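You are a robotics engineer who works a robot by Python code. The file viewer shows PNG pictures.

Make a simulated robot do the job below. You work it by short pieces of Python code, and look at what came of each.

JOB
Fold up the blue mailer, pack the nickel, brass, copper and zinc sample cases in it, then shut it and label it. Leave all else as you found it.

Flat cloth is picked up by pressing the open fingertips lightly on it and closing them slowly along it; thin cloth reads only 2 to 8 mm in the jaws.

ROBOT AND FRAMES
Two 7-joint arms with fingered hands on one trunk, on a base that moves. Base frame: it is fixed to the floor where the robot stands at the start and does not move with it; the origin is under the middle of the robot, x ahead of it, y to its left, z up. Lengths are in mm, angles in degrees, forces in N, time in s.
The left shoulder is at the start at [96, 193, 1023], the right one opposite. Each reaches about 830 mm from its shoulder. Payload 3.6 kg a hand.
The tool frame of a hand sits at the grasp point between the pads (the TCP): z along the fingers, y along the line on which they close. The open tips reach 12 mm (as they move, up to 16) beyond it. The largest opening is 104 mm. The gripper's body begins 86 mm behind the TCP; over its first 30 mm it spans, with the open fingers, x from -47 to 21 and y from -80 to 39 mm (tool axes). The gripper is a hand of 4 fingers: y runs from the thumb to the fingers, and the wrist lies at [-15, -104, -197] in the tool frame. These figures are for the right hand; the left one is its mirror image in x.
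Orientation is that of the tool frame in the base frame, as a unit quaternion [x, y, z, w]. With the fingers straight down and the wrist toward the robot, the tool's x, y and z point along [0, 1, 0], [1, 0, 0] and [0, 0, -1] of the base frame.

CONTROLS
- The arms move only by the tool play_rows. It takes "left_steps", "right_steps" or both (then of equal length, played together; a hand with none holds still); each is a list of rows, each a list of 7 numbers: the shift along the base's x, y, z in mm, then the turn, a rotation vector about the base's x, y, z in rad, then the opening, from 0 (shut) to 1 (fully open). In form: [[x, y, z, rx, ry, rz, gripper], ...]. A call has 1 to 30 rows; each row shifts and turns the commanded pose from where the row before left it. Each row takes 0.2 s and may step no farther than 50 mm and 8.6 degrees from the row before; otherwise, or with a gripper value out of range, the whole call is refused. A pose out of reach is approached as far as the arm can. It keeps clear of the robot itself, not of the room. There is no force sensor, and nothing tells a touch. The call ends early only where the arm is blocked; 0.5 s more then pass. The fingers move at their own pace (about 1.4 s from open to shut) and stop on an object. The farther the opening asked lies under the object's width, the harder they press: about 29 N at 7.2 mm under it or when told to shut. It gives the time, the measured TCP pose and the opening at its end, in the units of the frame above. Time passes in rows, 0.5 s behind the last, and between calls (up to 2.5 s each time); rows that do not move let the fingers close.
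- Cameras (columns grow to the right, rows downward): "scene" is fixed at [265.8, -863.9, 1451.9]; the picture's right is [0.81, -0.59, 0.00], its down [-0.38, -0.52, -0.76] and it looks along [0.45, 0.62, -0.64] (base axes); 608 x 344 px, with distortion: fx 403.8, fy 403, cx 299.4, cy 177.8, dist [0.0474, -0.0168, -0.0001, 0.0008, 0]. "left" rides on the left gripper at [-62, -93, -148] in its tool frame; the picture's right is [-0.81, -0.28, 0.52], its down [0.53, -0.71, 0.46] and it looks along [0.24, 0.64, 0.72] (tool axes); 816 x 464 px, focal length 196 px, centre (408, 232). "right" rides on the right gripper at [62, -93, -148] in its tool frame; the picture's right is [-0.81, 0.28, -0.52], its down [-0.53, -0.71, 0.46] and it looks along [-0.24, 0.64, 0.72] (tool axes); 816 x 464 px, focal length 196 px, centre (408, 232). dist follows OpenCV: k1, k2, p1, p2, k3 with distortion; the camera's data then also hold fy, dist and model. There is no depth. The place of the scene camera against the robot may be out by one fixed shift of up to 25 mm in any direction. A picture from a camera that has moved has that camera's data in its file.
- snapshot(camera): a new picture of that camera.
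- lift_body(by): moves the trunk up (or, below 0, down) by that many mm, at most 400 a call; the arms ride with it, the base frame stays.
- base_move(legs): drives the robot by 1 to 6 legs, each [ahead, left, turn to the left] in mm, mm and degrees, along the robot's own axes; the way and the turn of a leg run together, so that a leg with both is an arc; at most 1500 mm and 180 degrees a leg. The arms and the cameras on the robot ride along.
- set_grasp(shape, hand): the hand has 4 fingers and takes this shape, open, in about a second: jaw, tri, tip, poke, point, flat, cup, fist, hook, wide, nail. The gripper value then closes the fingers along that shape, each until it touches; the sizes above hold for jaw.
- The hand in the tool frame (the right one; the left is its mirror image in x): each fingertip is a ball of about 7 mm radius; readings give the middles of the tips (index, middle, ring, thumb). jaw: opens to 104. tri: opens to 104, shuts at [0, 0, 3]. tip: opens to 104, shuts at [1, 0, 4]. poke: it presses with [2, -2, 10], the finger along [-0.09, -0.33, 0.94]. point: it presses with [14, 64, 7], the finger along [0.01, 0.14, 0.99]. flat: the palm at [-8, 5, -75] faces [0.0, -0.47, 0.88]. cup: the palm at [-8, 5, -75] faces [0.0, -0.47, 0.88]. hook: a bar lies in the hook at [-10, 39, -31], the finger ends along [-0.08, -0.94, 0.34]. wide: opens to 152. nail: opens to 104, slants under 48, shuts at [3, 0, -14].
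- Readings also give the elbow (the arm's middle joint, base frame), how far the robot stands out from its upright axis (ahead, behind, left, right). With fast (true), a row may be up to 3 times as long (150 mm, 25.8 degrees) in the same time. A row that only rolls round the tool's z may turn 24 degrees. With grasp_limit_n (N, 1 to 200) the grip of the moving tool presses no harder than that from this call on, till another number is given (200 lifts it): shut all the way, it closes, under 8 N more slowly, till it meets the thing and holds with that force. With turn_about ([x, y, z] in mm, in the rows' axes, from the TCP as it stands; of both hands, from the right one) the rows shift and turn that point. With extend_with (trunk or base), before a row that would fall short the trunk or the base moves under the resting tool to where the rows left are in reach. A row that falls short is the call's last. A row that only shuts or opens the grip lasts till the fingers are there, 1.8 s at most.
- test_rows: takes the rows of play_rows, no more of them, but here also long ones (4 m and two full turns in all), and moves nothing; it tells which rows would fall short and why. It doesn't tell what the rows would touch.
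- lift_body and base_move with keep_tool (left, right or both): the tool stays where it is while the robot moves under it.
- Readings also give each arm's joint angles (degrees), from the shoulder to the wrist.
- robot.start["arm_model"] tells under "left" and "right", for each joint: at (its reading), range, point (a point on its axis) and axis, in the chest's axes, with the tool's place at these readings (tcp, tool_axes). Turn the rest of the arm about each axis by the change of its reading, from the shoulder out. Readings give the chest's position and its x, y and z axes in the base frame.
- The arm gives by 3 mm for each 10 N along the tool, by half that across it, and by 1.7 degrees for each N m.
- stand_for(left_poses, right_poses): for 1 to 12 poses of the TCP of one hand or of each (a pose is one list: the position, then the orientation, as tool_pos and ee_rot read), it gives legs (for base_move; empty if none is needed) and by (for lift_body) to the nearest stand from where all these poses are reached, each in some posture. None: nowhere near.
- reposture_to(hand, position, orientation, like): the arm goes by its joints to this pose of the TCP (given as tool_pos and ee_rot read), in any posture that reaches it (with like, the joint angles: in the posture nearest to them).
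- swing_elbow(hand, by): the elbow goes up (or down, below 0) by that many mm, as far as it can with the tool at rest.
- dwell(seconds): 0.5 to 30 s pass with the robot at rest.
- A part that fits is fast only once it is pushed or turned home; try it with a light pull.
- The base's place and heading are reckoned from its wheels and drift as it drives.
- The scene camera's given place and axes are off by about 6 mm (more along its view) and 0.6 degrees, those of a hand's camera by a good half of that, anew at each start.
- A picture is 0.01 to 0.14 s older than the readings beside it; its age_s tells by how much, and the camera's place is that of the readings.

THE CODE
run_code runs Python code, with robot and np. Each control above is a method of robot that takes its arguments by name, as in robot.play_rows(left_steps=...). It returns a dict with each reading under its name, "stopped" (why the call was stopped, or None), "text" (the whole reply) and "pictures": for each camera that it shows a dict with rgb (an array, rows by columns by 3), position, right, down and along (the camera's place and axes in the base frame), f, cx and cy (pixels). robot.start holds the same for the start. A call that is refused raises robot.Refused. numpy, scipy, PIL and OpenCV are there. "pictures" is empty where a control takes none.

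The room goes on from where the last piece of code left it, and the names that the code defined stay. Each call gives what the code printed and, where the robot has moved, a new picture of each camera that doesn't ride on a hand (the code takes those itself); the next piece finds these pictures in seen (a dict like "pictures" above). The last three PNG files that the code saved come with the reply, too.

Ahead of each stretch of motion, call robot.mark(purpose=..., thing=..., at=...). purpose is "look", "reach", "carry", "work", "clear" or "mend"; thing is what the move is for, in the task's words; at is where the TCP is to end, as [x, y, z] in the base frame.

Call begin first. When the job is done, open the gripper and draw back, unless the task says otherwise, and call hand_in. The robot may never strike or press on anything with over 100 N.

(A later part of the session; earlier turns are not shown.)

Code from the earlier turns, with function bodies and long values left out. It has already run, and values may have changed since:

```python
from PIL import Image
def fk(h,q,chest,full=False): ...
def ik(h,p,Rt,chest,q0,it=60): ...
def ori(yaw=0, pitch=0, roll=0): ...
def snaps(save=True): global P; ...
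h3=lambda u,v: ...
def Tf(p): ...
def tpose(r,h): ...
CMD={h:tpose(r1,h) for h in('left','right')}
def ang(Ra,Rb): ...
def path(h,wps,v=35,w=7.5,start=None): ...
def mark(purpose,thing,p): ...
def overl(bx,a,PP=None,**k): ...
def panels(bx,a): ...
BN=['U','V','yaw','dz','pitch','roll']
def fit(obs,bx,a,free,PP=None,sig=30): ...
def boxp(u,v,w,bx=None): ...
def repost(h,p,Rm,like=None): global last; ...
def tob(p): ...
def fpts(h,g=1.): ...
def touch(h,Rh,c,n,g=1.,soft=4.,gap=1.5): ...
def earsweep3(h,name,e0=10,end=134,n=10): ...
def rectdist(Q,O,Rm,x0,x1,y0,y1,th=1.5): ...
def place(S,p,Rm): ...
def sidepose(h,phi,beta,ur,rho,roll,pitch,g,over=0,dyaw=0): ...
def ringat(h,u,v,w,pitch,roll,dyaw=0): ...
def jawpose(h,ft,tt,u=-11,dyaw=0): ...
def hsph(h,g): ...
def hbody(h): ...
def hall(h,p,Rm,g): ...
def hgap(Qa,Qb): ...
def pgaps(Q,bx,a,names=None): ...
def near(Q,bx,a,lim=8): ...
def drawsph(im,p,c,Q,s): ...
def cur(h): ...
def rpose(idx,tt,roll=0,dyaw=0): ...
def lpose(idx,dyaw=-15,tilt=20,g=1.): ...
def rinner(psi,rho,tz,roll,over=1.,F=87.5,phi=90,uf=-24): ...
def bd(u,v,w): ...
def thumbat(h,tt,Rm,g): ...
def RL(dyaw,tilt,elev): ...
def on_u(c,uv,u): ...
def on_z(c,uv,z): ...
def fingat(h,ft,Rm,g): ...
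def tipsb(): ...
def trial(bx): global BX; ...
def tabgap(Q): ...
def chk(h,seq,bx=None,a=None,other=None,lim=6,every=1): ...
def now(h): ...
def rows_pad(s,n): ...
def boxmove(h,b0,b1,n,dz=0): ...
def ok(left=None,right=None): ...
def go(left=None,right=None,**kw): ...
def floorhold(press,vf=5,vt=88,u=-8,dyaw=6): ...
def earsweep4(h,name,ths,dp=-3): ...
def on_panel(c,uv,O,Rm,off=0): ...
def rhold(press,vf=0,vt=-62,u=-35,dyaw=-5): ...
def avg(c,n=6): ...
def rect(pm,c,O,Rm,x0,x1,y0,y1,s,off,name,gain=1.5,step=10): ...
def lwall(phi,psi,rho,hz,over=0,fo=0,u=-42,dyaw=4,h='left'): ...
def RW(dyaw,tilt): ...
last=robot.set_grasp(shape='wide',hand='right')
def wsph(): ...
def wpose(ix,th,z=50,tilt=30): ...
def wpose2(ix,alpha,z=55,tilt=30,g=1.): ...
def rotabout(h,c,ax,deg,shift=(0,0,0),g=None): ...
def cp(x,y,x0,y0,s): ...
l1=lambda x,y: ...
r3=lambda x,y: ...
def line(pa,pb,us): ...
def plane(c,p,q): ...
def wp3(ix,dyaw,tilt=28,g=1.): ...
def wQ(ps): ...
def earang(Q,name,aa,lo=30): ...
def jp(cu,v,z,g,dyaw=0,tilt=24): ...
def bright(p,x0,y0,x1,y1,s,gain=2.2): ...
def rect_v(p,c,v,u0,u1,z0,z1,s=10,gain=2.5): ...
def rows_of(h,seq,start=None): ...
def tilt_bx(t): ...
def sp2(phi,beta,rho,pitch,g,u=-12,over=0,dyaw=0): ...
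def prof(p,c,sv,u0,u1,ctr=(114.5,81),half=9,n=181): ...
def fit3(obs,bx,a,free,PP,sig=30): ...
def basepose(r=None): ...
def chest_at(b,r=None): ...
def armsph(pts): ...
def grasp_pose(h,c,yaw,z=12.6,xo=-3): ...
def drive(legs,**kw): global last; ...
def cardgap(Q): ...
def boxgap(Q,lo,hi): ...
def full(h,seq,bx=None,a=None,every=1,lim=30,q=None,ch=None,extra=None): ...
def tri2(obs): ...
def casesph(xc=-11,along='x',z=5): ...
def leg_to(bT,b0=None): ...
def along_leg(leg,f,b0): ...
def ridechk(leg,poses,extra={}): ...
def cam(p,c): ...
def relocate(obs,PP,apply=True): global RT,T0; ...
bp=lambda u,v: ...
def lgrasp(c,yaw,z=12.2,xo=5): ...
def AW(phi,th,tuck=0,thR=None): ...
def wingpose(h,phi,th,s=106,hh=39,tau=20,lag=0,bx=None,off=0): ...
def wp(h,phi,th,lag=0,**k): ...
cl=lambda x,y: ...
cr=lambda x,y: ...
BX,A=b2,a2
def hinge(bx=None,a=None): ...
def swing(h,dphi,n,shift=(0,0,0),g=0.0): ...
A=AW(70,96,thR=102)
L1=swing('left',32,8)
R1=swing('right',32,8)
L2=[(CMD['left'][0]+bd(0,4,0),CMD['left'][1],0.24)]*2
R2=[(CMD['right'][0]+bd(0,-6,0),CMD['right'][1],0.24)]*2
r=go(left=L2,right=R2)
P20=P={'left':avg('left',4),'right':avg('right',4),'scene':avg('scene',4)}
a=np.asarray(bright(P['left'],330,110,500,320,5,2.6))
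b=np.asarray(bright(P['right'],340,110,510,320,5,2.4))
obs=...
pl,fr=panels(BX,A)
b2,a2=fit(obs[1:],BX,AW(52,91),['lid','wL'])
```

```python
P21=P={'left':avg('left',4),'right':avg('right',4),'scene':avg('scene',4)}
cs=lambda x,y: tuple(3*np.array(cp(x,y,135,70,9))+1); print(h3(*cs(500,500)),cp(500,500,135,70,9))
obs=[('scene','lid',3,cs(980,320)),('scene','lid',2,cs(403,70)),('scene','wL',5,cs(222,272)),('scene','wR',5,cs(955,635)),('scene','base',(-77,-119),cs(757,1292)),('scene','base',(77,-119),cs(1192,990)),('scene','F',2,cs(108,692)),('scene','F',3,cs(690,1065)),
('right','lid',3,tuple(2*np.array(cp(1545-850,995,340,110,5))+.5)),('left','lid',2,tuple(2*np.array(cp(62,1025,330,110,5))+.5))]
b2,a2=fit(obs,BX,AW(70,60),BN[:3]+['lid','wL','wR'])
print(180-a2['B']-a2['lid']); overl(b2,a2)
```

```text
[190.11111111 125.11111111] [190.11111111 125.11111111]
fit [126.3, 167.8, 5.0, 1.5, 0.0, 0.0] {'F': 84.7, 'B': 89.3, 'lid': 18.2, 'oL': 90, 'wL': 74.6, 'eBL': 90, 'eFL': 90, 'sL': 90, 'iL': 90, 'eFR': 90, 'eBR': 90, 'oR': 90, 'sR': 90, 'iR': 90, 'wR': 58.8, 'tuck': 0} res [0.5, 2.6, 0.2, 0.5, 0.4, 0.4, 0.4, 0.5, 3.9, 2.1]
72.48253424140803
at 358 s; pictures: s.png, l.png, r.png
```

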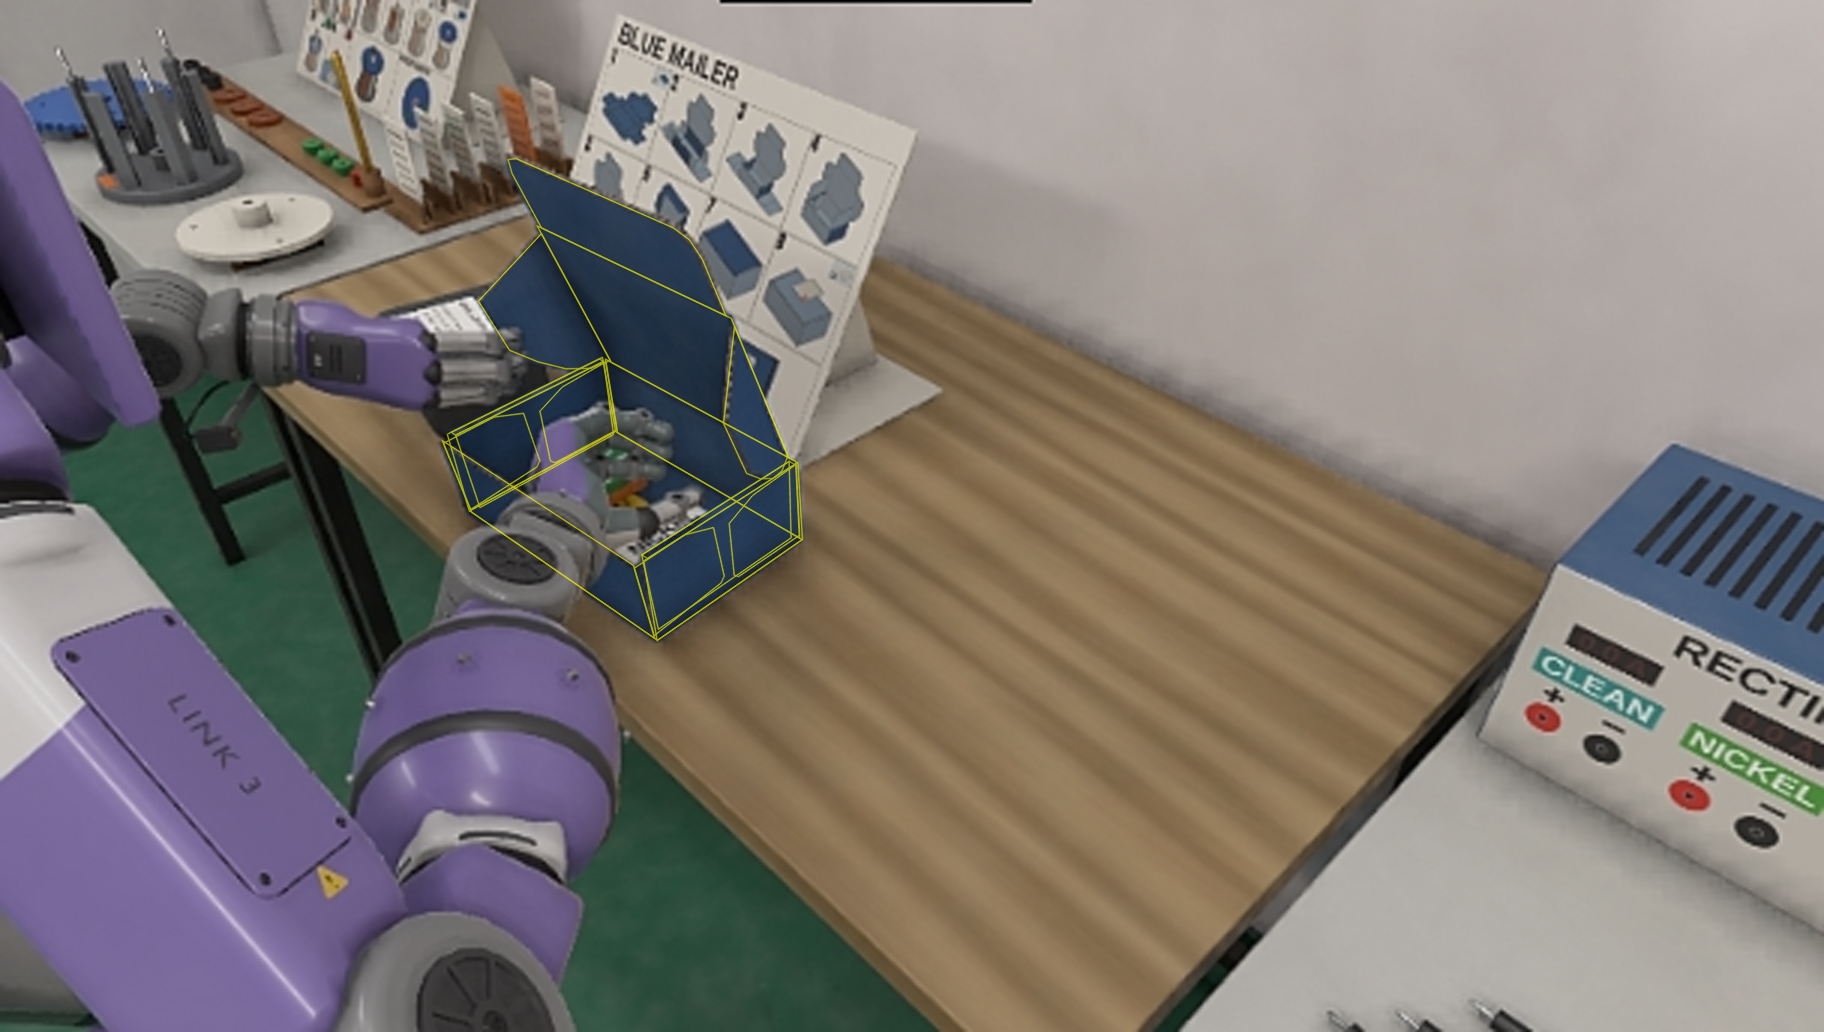

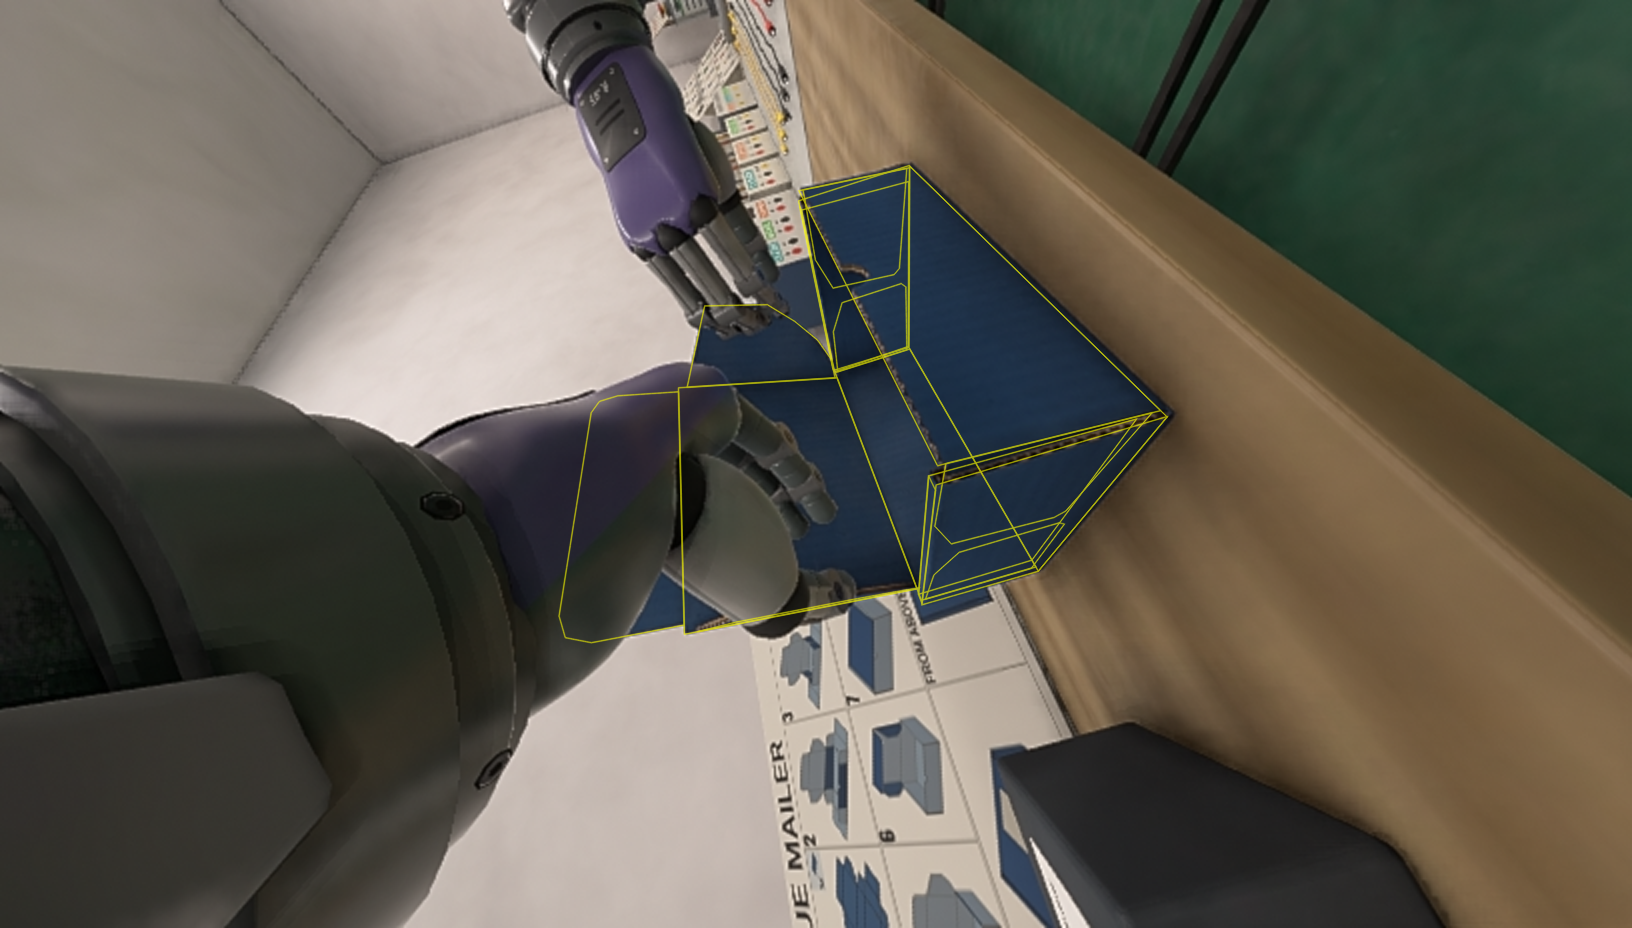

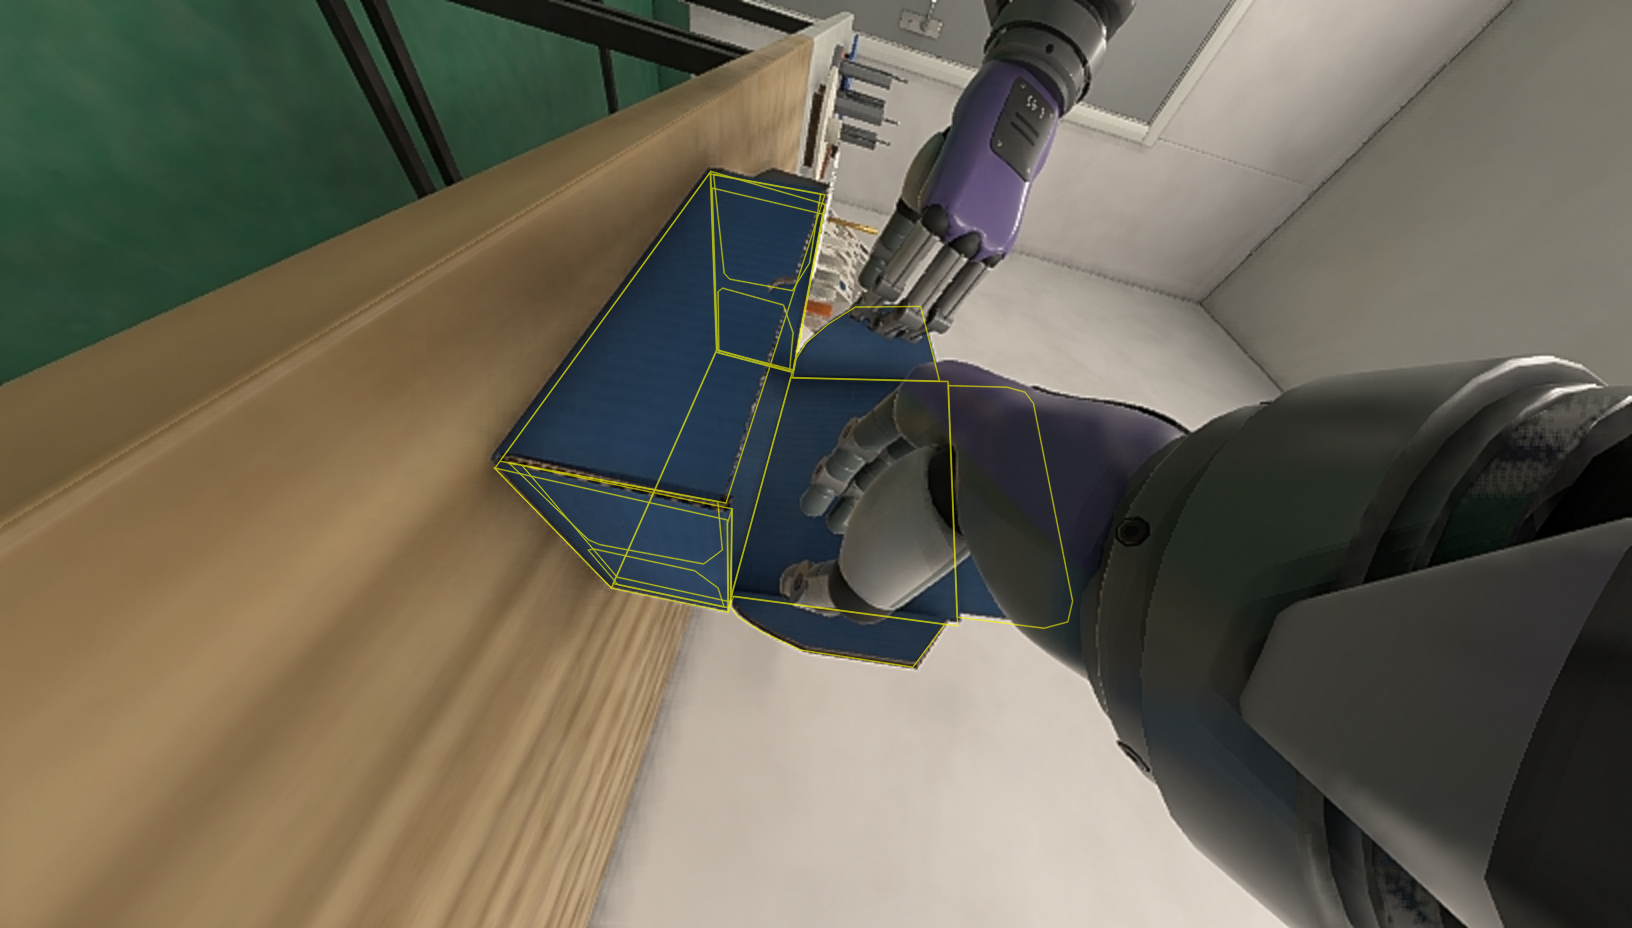

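```python
BXs=list(b2); A=a2
BX=[124.5,170.0,5.8,1.5,0,0]
def tuckpt(phi,tt,a=56,v=0,off=8.5):
    O,Rm=panels(BX,AW(phi,91,tt))[1]['tuck']; return O+Rm@[a,v,-off],Rm
def pusher(h,phi,tt,p,yaw=0,v=0,g=1.0,a=56):
    c,Rm=tuckpt(phi,tt,a,v); Rt=ori(BX[2]+yaw,p); sx=1 if h=='right' else -1
    return c-Rt@[-2.5*sx,7.5+51.5*g,3.8],Rt,g
def backstop(h,phi,yawa=60,g=0.95,vf=0,zf=66):
    """fingertips behind the back wall, thumb on the lid"""
    sv=1 if h=='left' else -1; sx=-sv; O,Rm=panels(BX,AW(phi,91))[1]['lid']
    def mk(p):
        Rt=ori(BX[2]-sv*yawa,p); return boxp(86.5,vf,zf)-Rt@[6*sx,7.5+51.5*g,3.5],Rt
    def gap(p):
        t,Rt=mk(p); return -((t+Rt@[0,-8-52*g,2.5]-O)@Rm)[2]-8.8
    from scipy.optimize import brentq
    p=brentq(gap,-70,10); t,Rt=mk(p); return t,Rt,g,p,((t+Rt@[0,-8-52*g,2.5]-O)@Rm).round()
for ya in(45,60):
  for ph in(44,22,2):
    s=backstop('right',ph,ya,vf=15); print(ya,ph,round(s[3]),s[4],near(hall('right',*s[:3]),BX,AW(ph,91,100 if ph<30 else 0),8))
def torso(pts_,b):
    # gap of the arm to a rough trunk capsule
    c=chest_at(b); top=c[0]; bot=top-c[1][:,2]*420; S=armsph(pts_)[8:]; e=top-bot; t=np.clip((S[:,:3]-bot)@e/(e@e),0,1)
    return (np.linalg.norm(S[:,:3]-bot-np.outer(t,e),axis=1)-S[:,3]-(165-50*t)).min()
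def shoulder(h,b):
    return fk(h,np.zeros(7),chest_at(b),True)[2][1]
def wrist(h,s): return s[0]+s[1]@[-15*(1 if h=='right' else -1),-104,-197]
res=[]
for hb,hp in(('right','left'),('left','right')):
    sp=1 if hp=='left' else -1
    K={hb:[backstop(hb,44,vf=0)[:3],backstop(hb,2,vf=0)[:3]],hp:[pusher(hp,44,0,50,-sp*15),pusher(hp,44,70,70,-sp*15),pusher(hp,22,100,50,-sp*15,g=.6)]}
    for h in K: K[h]+= [wp(h,72,65),wp(h,70,99),wp(h,55,99),wp(h,42,99)]
    for U in range(-480,-300,20):
      for V in range(135,300,20):
        for hd in range(-30,41,10):
            b=(U,V,hd); d=[np.linalg.norm(wrist(h,s)-shoulder(h,b)) for h in K for s in K[h]]
            res.append((round(min(min(d)-245,1.6*(595-max(d)))),hb,b,round(min(d)),round(max(d))))
for hb in('right','left'): print(sorted([r_ for r_ in res if r_[1]==hb],reverse=True)[:6])
print([r_ for r_ in res if r_[2] in((-340,155,0),(-380,155,0),(-400,155,0),(-400,155,10))])
```

```text
45 44 -39 [ 76. -51.  -9.] {'B': 0.5, 'lid': -0.0}
45 22 -24 [ 68. -62.  -9.] {'B': 0.5, 'lid': 0.0}
45 2 -12 [ 66. -68.  -9.] {'B': 0.5, 'lid': 0.0}
60 44 -31 [ 56. -72.  -9.] {'B': 0.5, 'lid': -0.0}
60 22 -20 [ 46. -81.  -9.] {'B': 0.5, 'lid': 0.0}
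60 2 -12 [ 42. -84.  -9.] {'B': 0.5, 'lid': 0.0}
[(102, 'right', (-420, 295, 20), 354, 531), (101, 'right', (-420, 295, 30), 346, 521), (100, 'right', (-420, 275, 20), 345, 532), (95, 'right', (-380, 295, 10), 340, 523), (95, 'right', (-400, 295, 20), 340, 512), (94, 'right', (-440, 255, 30), 341, 536)]
[(55, 'left', (-420, 135, -10), 306, 560), (55, 'left', (-440, 135, -20), 300, 556), (53, 'left', (-440, 155, -20), 298, 556), (51, 'left', (-440, 195, -20), 296, 560), (51, 'left', (-440, 175, -20), 296, 558), (50, 'left', (-420, 155, -10), 304, 564)]
[(-12, 'right', (-400, 155, 0), 277, 602), (44, 'right', (-400, 155, 10), 300, 568), (18, 'right', (-380, 155, 0), 266, 584), (3, 'right', (-340, 155, 0), 248, 546), (27, 'left', (-400, 155, 0), 278, 578), (-26, 'left', (-400, 155, 10), 254, 612), (21, 'left', (-380, 155, 0), 266, 559), (0, 'left', (-340, 155, 0), 245, 521)]
at 358 s; pictures: none, as the robot has not moved
```

```python
import inspect
P=snaps(True)
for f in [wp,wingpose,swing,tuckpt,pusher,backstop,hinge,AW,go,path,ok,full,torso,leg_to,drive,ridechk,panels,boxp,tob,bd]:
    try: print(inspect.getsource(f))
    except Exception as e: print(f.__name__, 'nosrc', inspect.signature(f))
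print(BX,A)
```

```text
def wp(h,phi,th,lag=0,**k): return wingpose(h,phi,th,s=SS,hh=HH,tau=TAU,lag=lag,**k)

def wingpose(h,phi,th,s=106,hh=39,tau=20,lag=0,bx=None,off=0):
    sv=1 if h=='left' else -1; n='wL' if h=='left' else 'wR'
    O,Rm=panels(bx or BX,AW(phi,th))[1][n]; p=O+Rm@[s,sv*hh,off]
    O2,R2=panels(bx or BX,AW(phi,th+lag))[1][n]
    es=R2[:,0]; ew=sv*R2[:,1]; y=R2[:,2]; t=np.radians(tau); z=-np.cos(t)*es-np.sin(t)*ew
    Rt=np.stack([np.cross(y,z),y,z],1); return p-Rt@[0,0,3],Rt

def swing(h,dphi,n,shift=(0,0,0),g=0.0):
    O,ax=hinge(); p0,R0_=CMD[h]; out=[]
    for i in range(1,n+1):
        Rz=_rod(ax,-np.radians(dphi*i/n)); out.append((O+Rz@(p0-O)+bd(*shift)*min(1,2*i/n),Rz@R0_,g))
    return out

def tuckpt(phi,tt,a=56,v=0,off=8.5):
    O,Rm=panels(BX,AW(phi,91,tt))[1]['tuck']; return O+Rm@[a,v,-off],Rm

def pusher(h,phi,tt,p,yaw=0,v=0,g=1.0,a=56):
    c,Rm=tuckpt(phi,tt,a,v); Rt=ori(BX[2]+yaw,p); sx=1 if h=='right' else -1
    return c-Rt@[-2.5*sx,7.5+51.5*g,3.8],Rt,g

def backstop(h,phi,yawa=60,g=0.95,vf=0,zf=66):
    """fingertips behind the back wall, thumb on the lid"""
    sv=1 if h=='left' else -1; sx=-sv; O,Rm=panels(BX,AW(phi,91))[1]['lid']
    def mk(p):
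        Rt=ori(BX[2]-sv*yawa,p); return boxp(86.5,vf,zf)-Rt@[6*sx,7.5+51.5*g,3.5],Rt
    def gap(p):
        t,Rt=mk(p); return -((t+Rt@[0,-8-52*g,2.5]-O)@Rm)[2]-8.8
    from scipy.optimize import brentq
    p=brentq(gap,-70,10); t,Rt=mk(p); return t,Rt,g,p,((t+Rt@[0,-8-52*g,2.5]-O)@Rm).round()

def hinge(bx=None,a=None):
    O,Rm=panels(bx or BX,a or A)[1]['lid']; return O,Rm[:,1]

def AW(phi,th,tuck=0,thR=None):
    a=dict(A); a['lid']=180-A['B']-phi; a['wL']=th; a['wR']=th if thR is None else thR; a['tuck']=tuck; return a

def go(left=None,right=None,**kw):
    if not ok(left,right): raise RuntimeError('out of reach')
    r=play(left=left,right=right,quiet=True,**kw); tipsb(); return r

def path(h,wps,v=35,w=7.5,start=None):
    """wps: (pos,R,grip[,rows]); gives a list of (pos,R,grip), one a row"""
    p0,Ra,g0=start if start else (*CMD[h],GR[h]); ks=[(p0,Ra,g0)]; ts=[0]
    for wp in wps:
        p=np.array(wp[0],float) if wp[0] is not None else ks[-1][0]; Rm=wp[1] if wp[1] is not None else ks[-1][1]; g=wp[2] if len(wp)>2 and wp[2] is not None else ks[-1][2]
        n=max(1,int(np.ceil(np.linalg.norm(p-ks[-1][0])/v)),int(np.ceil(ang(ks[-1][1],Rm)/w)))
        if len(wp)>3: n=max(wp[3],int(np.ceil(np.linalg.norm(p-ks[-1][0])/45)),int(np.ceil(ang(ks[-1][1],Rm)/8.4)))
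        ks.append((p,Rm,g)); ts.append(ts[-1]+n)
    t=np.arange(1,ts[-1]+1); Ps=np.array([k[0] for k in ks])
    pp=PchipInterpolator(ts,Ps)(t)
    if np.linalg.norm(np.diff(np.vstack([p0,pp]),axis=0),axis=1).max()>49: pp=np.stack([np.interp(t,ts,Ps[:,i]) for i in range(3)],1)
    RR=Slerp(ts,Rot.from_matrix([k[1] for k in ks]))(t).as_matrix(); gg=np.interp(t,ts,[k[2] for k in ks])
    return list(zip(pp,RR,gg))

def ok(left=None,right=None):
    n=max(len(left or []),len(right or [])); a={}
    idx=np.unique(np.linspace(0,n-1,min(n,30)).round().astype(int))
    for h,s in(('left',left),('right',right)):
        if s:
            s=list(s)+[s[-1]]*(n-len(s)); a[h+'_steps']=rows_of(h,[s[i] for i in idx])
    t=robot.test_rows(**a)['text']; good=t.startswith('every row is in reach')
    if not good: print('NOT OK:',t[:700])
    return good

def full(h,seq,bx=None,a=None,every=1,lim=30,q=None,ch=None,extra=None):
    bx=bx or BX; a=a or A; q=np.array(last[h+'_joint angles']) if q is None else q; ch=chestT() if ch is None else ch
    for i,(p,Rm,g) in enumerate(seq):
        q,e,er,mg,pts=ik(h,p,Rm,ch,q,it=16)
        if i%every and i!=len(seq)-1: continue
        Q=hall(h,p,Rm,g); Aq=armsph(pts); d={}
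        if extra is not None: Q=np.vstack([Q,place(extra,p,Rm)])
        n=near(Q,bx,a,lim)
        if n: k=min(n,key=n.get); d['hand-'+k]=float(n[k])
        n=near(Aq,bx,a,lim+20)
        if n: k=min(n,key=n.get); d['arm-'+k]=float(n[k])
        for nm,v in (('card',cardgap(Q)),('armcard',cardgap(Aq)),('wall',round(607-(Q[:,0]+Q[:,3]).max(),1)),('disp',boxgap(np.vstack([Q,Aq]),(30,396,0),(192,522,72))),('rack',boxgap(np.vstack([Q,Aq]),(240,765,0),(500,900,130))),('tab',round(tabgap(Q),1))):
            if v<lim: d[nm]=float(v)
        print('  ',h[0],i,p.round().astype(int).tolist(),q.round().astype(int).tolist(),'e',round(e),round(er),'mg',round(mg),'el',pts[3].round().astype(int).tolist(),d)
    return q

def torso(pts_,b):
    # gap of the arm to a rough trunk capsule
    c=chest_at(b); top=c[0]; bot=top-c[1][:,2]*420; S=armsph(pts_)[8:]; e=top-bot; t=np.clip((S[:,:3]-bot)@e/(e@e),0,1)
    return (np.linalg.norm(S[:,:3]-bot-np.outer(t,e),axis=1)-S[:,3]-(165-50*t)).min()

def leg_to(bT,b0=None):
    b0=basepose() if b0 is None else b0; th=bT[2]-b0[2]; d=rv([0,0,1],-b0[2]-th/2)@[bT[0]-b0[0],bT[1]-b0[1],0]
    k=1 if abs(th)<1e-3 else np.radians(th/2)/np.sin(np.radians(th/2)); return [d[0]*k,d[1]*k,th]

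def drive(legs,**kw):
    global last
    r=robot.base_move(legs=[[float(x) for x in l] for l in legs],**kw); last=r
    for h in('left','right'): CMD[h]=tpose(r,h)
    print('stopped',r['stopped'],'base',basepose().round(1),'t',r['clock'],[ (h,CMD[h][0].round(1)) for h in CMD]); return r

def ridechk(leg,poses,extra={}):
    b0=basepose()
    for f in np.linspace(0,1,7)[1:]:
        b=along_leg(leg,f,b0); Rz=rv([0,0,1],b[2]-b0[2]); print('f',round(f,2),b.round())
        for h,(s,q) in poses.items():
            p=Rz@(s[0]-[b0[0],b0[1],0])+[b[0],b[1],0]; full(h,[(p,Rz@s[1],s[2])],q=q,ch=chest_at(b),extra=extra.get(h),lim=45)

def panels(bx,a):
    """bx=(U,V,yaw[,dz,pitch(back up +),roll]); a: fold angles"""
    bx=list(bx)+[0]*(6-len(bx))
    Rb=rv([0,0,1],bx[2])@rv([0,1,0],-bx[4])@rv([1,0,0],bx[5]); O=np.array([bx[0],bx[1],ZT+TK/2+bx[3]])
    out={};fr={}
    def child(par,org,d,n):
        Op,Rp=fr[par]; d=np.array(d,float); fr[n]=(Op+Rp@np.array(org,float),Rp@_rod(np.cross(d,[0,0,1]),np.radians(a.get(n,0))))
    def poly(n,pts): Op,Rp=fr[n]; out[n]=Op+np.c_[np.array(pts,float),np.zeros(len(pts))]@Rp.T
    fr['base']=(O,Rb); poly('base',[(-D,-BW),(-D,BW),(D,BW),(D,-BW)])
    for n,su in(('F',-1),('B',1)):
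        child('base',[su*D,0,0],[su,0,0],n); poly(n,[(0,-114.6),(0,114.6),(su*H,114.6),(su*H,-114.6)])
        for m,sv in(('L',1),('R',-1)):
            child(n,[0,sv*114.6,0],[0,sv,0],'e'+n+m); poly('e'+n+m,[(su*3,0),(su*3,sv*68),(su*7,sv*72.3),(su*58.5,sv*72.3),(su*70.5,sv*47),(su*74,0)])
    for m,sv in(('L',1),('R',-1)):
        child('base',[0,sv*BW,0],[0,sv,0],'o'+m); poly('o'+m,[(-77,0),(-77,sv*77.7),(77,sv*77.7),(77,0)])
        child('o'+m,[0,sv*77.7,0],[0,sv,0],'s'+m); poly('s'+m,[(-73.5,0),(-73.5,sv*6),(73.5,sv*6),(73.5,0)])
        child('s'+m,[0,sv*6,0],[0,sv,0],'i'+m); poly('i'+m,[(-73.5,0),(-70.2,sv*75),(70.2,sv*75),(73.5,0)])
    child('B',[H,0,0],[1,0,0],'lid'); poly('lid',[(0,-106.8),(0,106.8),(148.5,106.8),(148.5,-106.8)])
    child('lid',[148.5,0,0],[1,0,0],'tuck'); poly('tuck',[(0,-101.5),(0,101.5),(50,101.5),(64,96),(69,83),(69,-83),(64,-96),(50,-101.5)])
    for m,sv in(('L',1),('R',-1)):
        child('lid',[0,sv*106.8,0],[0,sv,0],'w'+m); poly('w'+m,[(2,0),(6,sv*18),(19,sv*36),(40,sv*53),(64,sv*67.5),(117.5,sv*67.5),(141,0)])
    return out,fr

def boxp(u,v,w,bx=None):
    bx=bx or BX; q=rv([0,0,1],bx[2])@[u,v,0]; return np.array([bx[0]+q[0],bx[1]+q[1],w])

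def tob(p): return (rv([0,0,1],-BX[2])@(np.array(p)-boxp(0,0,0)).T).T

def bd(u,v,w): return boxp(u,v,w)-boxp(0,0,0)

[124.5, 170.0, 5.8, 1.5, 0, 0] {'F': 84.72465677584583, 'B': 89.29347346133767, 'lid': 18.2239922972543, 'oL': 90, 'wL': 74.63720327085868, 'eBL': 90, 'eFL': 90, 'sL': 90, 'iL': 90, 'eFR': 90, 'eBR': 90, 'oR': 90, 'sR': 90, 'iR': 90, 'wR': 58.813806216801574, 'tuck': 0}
at 358 s; pictures: s.png, l.png, r.png
```

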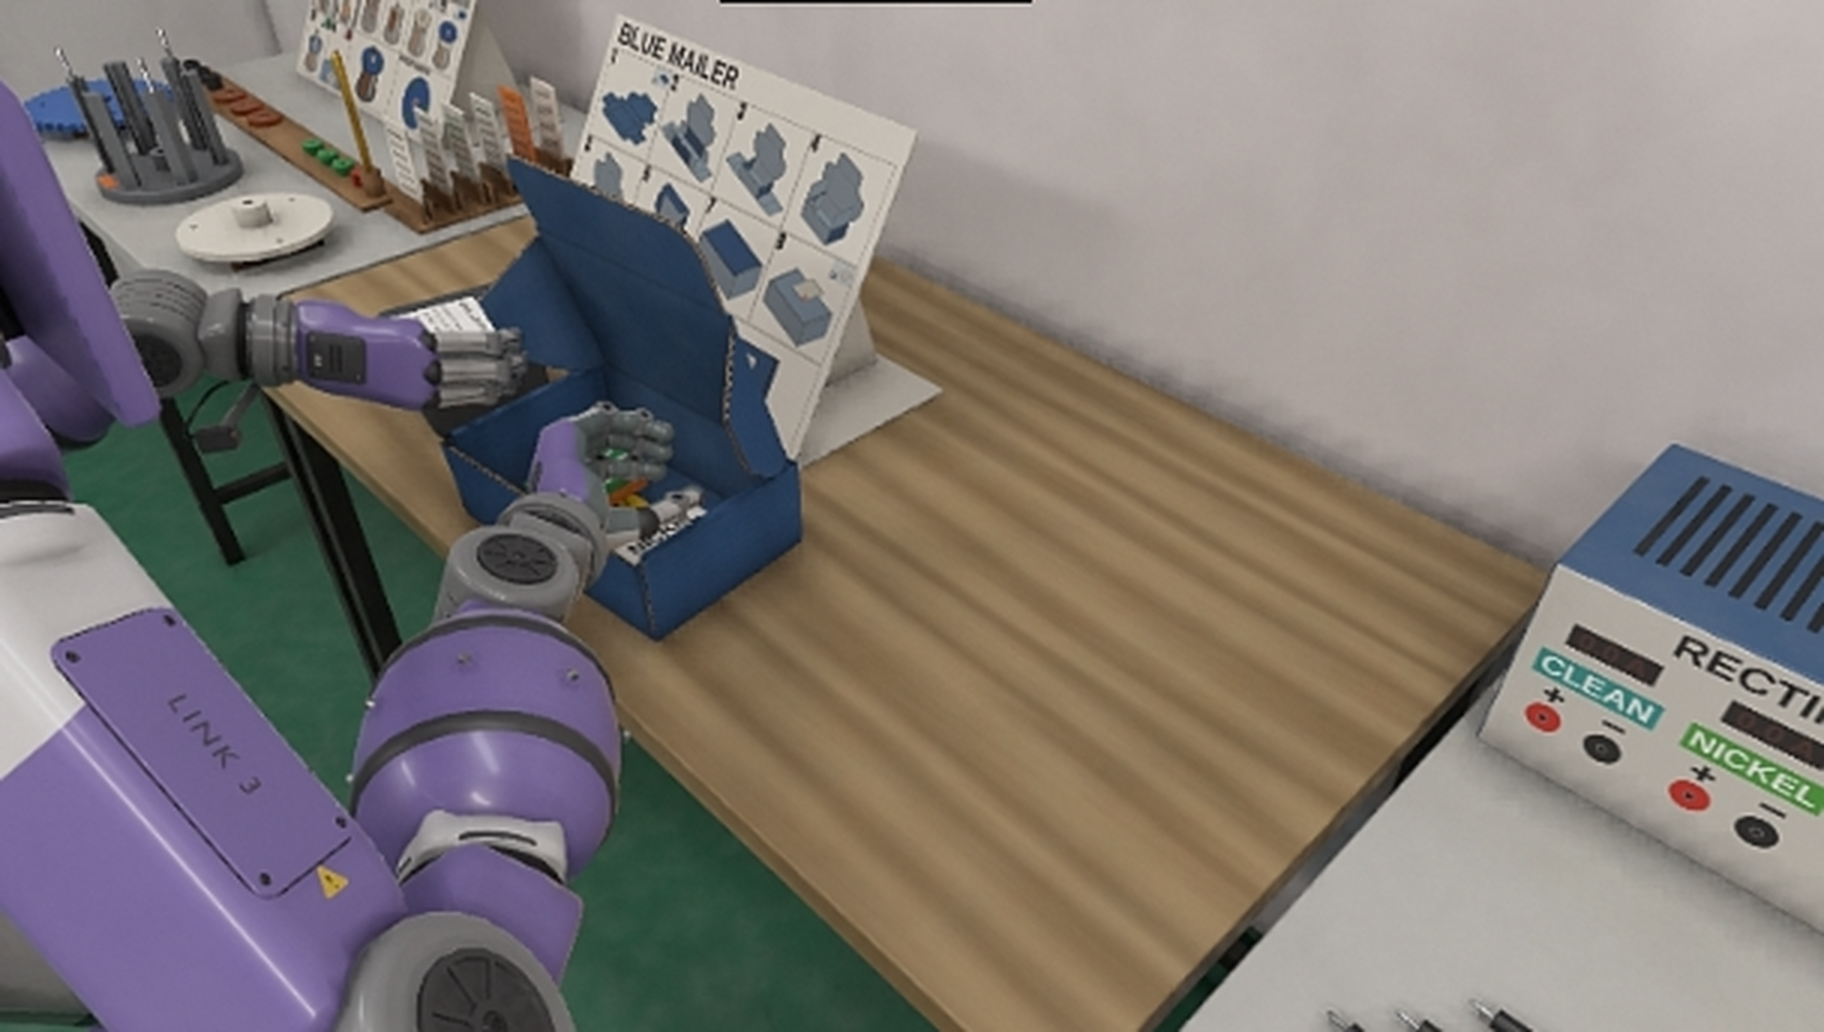

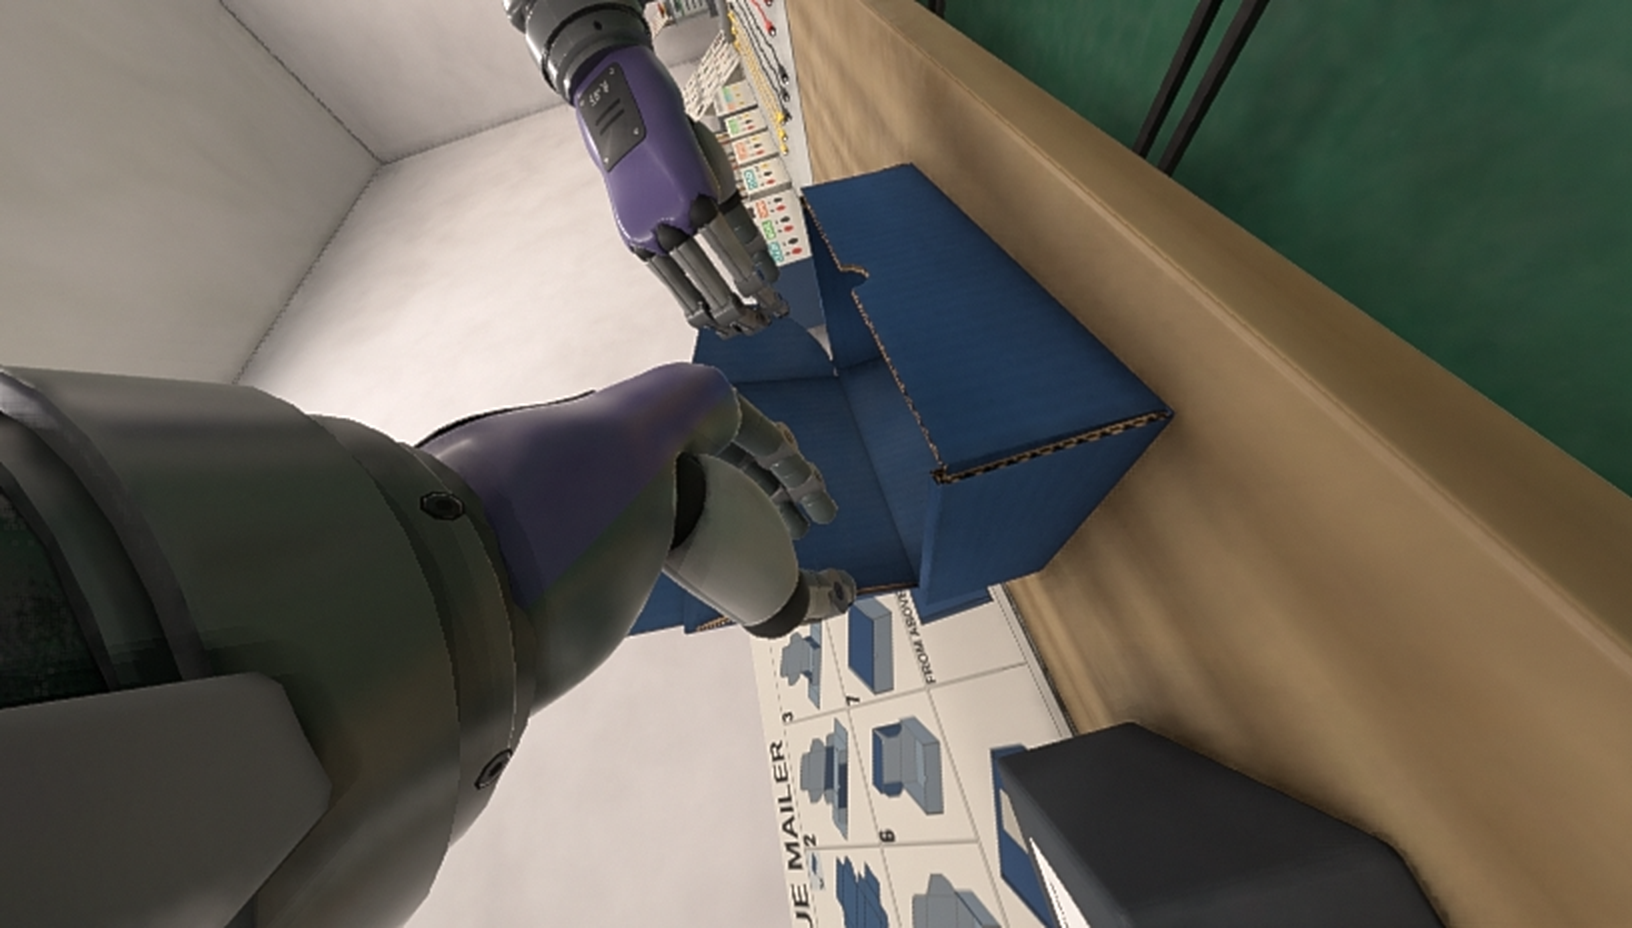

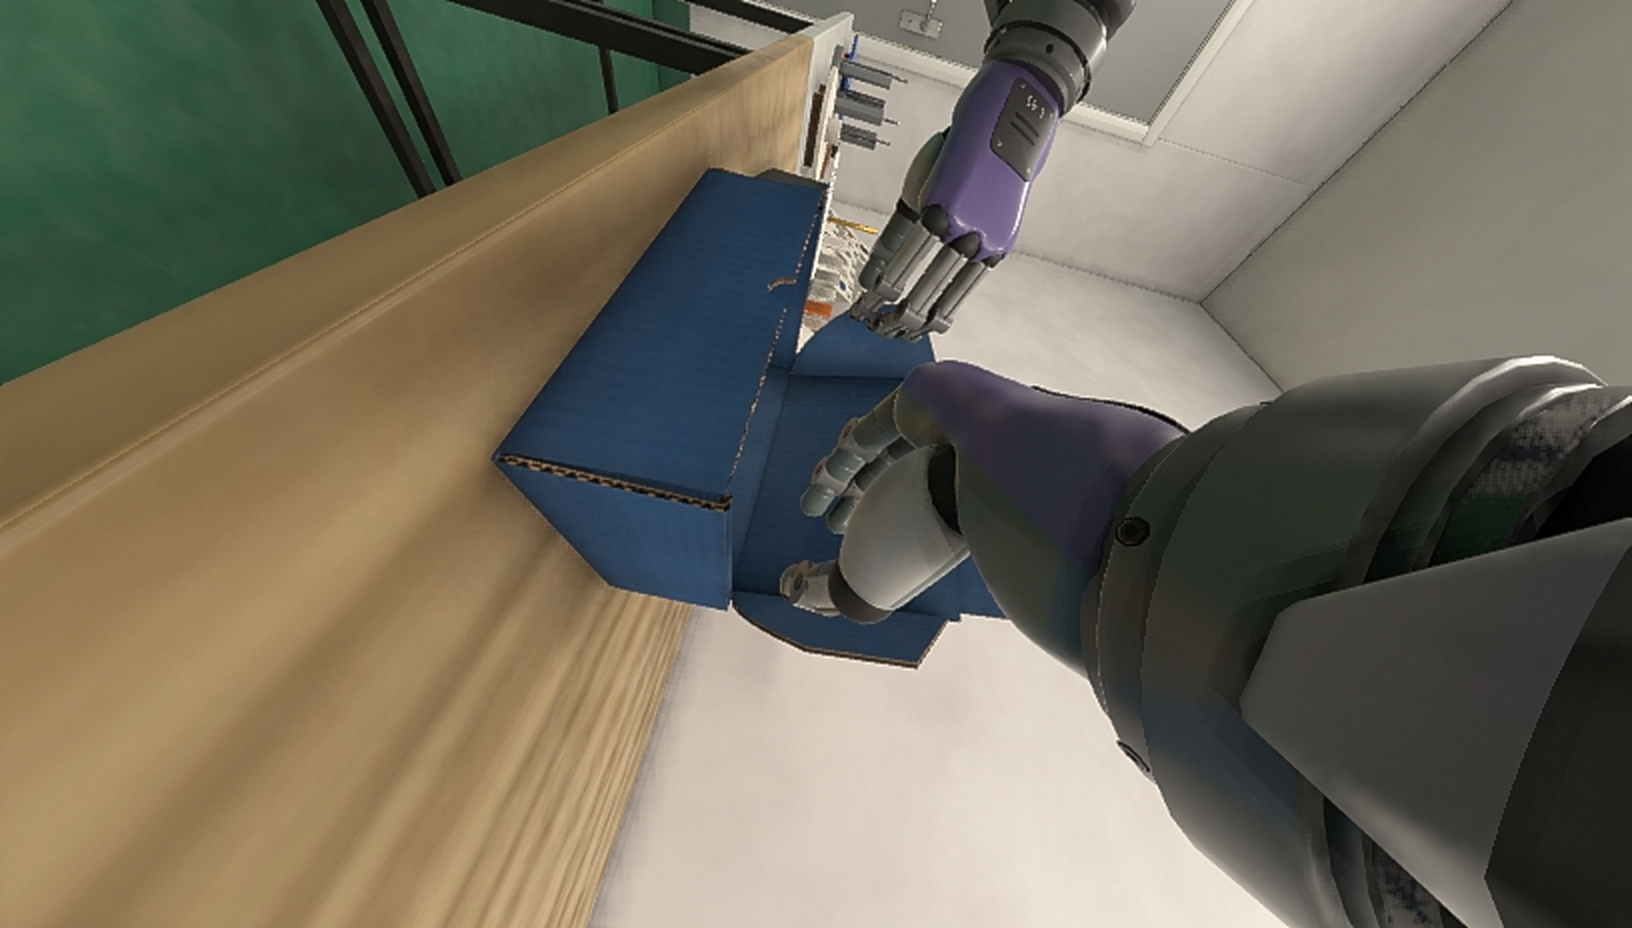

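```python
def dens(ks,v=40,w=12):
    return path('left',[(k[0],k[1],k[2]) for k in ks[1:]],v=v,w=w,start=ks[0])
def keys(h,yawp=0,vp=0,yawa=60):
    sv=1 if h=='left' else -1; th=A['wL'] if h=='left' else A['wR']
    K=[(*CMD[h],.24),(*wp(h,72.5,th),.4),(*wp(h,72.5,99),0),(*wp(h,57,99),0),(*wp(h,42,99),0)]
    p,Rm=wp(h,42,99); K.append((p+bd(-70,sv*25,0),Rm,.3))
    if h=='left':
        for phi,tt,pp,g in((42,0,50,1),(42,35,60,1),(42,70,70,1),(38,100,50,.6),(22,100,50,.6)): K.append(pusher(h,phi,tt,pp,yawp,vp,g))
    else:
        for phi in(42,22,2): K.append(backstop(h,phi,yawa)[:3])
    return K
def runq(h,K,b,q=None,ch=None):
    ch=chest_at(b) if ch is None else ch; q=np.array(last[h+'_joint angles']) if q is None else q; out=[]
    for i in range(len(K)):
        seg=dens(K[i-1:i+1]) if i else [K[0]]*3
        w=[0,999,999]
        for s in seg:
            q,e,er,mg,pts=ik(h,s[0],s[1],ch,q,it=14); w=[max(w[0],e+er),min(w[1],mg),min(w[2],torso(pts,b))]
        out.append((q.round().astype(int).tolist(),np.round(w).astype(int).tolist()))
    return out
for b in([-420,230,5],[-410,280,15],[-440,240,12],[-400,250,0]):
    print('stand',b)
    for h in('left','right'):
        for o in runq(h,keys(h),b): print('   ',h[0],o)
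```

```text
stand [-420, 230, 5]
    l ([17, -6, -14, 118, -153, 43, 73], [0, 7, 4])
    l ([62, 23, -35, 104, -122, 74, 108], [0, 11, 62])
    l ([57, 19, -37, 112, -147, 70, 137], [0, 17, 195])
    l ([36, 11, -29, 119, -163, 58, 119], [0, 1, 128])
    l ([16, -5, -17, 117, -156, 39, 79], [0, 1, 6])
    l ([1, -7, -13, 129, -149, 41, 66], [0, 12, -47])
    l ([-15, -23, -36, 115, -103, -13, 53], [109, 0, -158])
    l ([12, -8, -52, 103, -103, -49, 80], [0, 15, -47])
    l ([27, 0, -66, 87, -105, -69, 99], [0, 21, -9])
    l ([26, -2, -61, 99, -79, -64, 75], [0, 21, 10])
    l ([27, 0, -65, 92, -81, -66, 85], [0, 23, 14])
    r ([24, 60, -32, 115, -28, -4, 8], [0, 29, 246])
    r ([109, 60, -97, 85, -51, 56, 53], [0, 30, 282])
    r ([97, 67, -88, 110, -99, 26, 127], [0, 34, 295])
    r ([51, 68, -49, 117, -131, 18, 133], [0, 27, 273])
    r ([20, 54, -22, 115, -120, 9, 94], [0, 27, 237])
    r ([-2, 65, -12, 124, -102, -4, 78], [0, 20, 231])
    r ([93, 12, -61, 40, -116, 85, 142], [0, 17, 165])
    r ([89, 22, -62, 53, -108, 77, 144], [0, 28, 261])
    r ([86, 27, -62, 59, -103, 70, 142], [0, 30, 273])
stand [-410, 280, 15]
    l ([18, -13, -28, 110, -161, 40, 74], [0, 0, -24])
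    l ([72, 11, -51, 96, -124, 69, 112], [0, 3, 44])
    l ([66, 7, -53, 102, -150, 67, 143], [0, 14, 169])
    l ([44, 3, -46, 111, -164, 56, 126], [26, 0, 109])
    l ([17, -13, -30, 109, -163, 37, 77], [27, 0, -27])
    l ([1, -13, -27, 122, -157, 40, 64], [0, 4, -82])
    l ([14, -20, -63, 99, -86, -53, 58], [103, 0, -172])
    l ([23, -12, -72, 90, -95, -62, 81], [0, 11, -37])
    l ([33, -11, -80, 73, -101, -73, 101], [0, 12, -15])
    l ([30, -12, -74, 86, -79, -67, 78], [0, 11, -7])
    l ([31, -11, -77, 78, -81, -68, 88], [0, 12, -4])
    r ([-15, 52, 12, 117, -42, 9, 19], [0, 27, 235])
    r ([-23, 108, 20, 91, -25, 50, 32], [0, 28, 279])
    r ([-1, 105, -6, 115, -31, 6, 66], [0, 29, 310])
    r ([62, 94, -75, 121, -81, -8, 93], [0, 23, 296])
    r ([51, 90, -79, 118, -93, -34, 88], [0, 24, 285])
    r ([39, 98, -81, 123, -99, -47, 90], [0, 21, 269])
    r ([86, 40, -60, 66, 70, -86, -31], [0, 15, 263])
    r ([81, 46, -58, 72, 77, -76, -32], [0, 39, 305])
    r ([76, 51, -55, 75, 82, -69, -36], [0, 46, 309])
stand [-440, 240, 12]
    l ([25, -7, -23, 109, -155, 41, 77], [0, 7, 26])
    l ([72, 16, -46, 92, -119, 69, 106], [0, 11, 85])
    l ([67, 13, -49, 100, -144, 64, 139], [0, 20, 199])
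    l ([46, 9, -40, 109, -162, 54, 123], [0, 2, 143])
    l ([24, -5, -26, 108, -158, 37, 83], [0, 0, 30])
    l ([9, -7, -20, 122, -152, 41, 69], [0, 9, -32])
    l ([-19, -23, -35, 110, -127, -1, 71], [163, 0, -169])
    l ([14, -13, -54, 95, -104, -45, 82], [0, 10, -54])
    l ([32, -5, -71, 78, -103, -67, 101], [0, 16, -2])
    l ([31, -6, -66, 91, -76, -62, 77], [0, 17, 19])
    l ([33, -5, -70, 84, -78, -65, 87], [0, 18, 24])
    r ([8, 59, -12, 115, -36, -1, 16], [0, 29, 251])
    r ([86, 67, -66, 85, -62, 65, 56], [0, 31, 290])
    r ([81, 76, -70, 109, -94, 28, 120], [0, 35, 310])
    r ([35, 76, -34, 117, -130, 12, 136], [0, 27, 289])
    r ([9, 60, -12, 115, -115, 2, 94], [0, 27, 255])
    r ([-21, 74, 1, 123, -101, -18, 84], [0, 21, 253])
    r ([94, 24, -68, 44, 72, -82, -37], [0, 18, 255])
    r ([89, 32, -64, 56, 77, -75, -37], [0, 40, 283])
    r ([85, 37, -60, 61, 81, -69, -39], [0, 46, 291])
stand [-400, 250, 0]
    l ([10, -10, -11, 123, -156, 43, 71], [0, 4, -35])
    l ([56, 24, -29, 113, -127, 78, 112], [0, 7, 25])
    l ([50, 19, -32, 119, -153, 75, 139], [0, 11, 178])
    l ([28, 7, -24, 125, -164, 61, 116], [20, 0, 92])
    l ([9, -10, -13, 122, -157, 39, 73], [9, 0, -40])
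    l ([-6, -11, -12, 133, -150, 38, 62], [0, 10, -77])
    l ([10, -14, -52, 113, -87, -55, 56], [73, 0, -153])
    l ([17, -4, -60, 104, -98, -63, 78], [0, 19, -33])
    l ([27, 1, -68, 87, -104, -75, 97], [0, 23, -8])
    l ([24, -2, -62, 100, -82, -69, 76], [0, 21, 0])
    l ([24, 0, -64, 93, -84, -71, 85], [0, 22, 3])
    r ([29, 60, -37, 115, -26, -2, 6], [0, 29, 247])
    r ([107, 57, -95, 85, -52, 58, 52], [0, 31, 281])
    r ([97, 65, -89, 110, -95, 27, 122], [0, 34, 291])
    r ([60, 67, -59, 117, -125, 16, 128], [0, 27, 272])
    r ([29, 59, -34, 115, -117, 4, 95], [0, 27, 248])
    r ([16, 75, -35, 123, -104, -13, 85], [0, 21, 242])
    r ([99, 13, -80, 44, 80, -79, -36], [0, 18, 237])
    r ([94, 21, -75, 55, 82, -72, -36], [0, 43, 259])
    r ([90, 26, -71, 61, 83, -67, -38], [0, 48, 270])
at 358 s; pictures: none, as the robot has not moved
```

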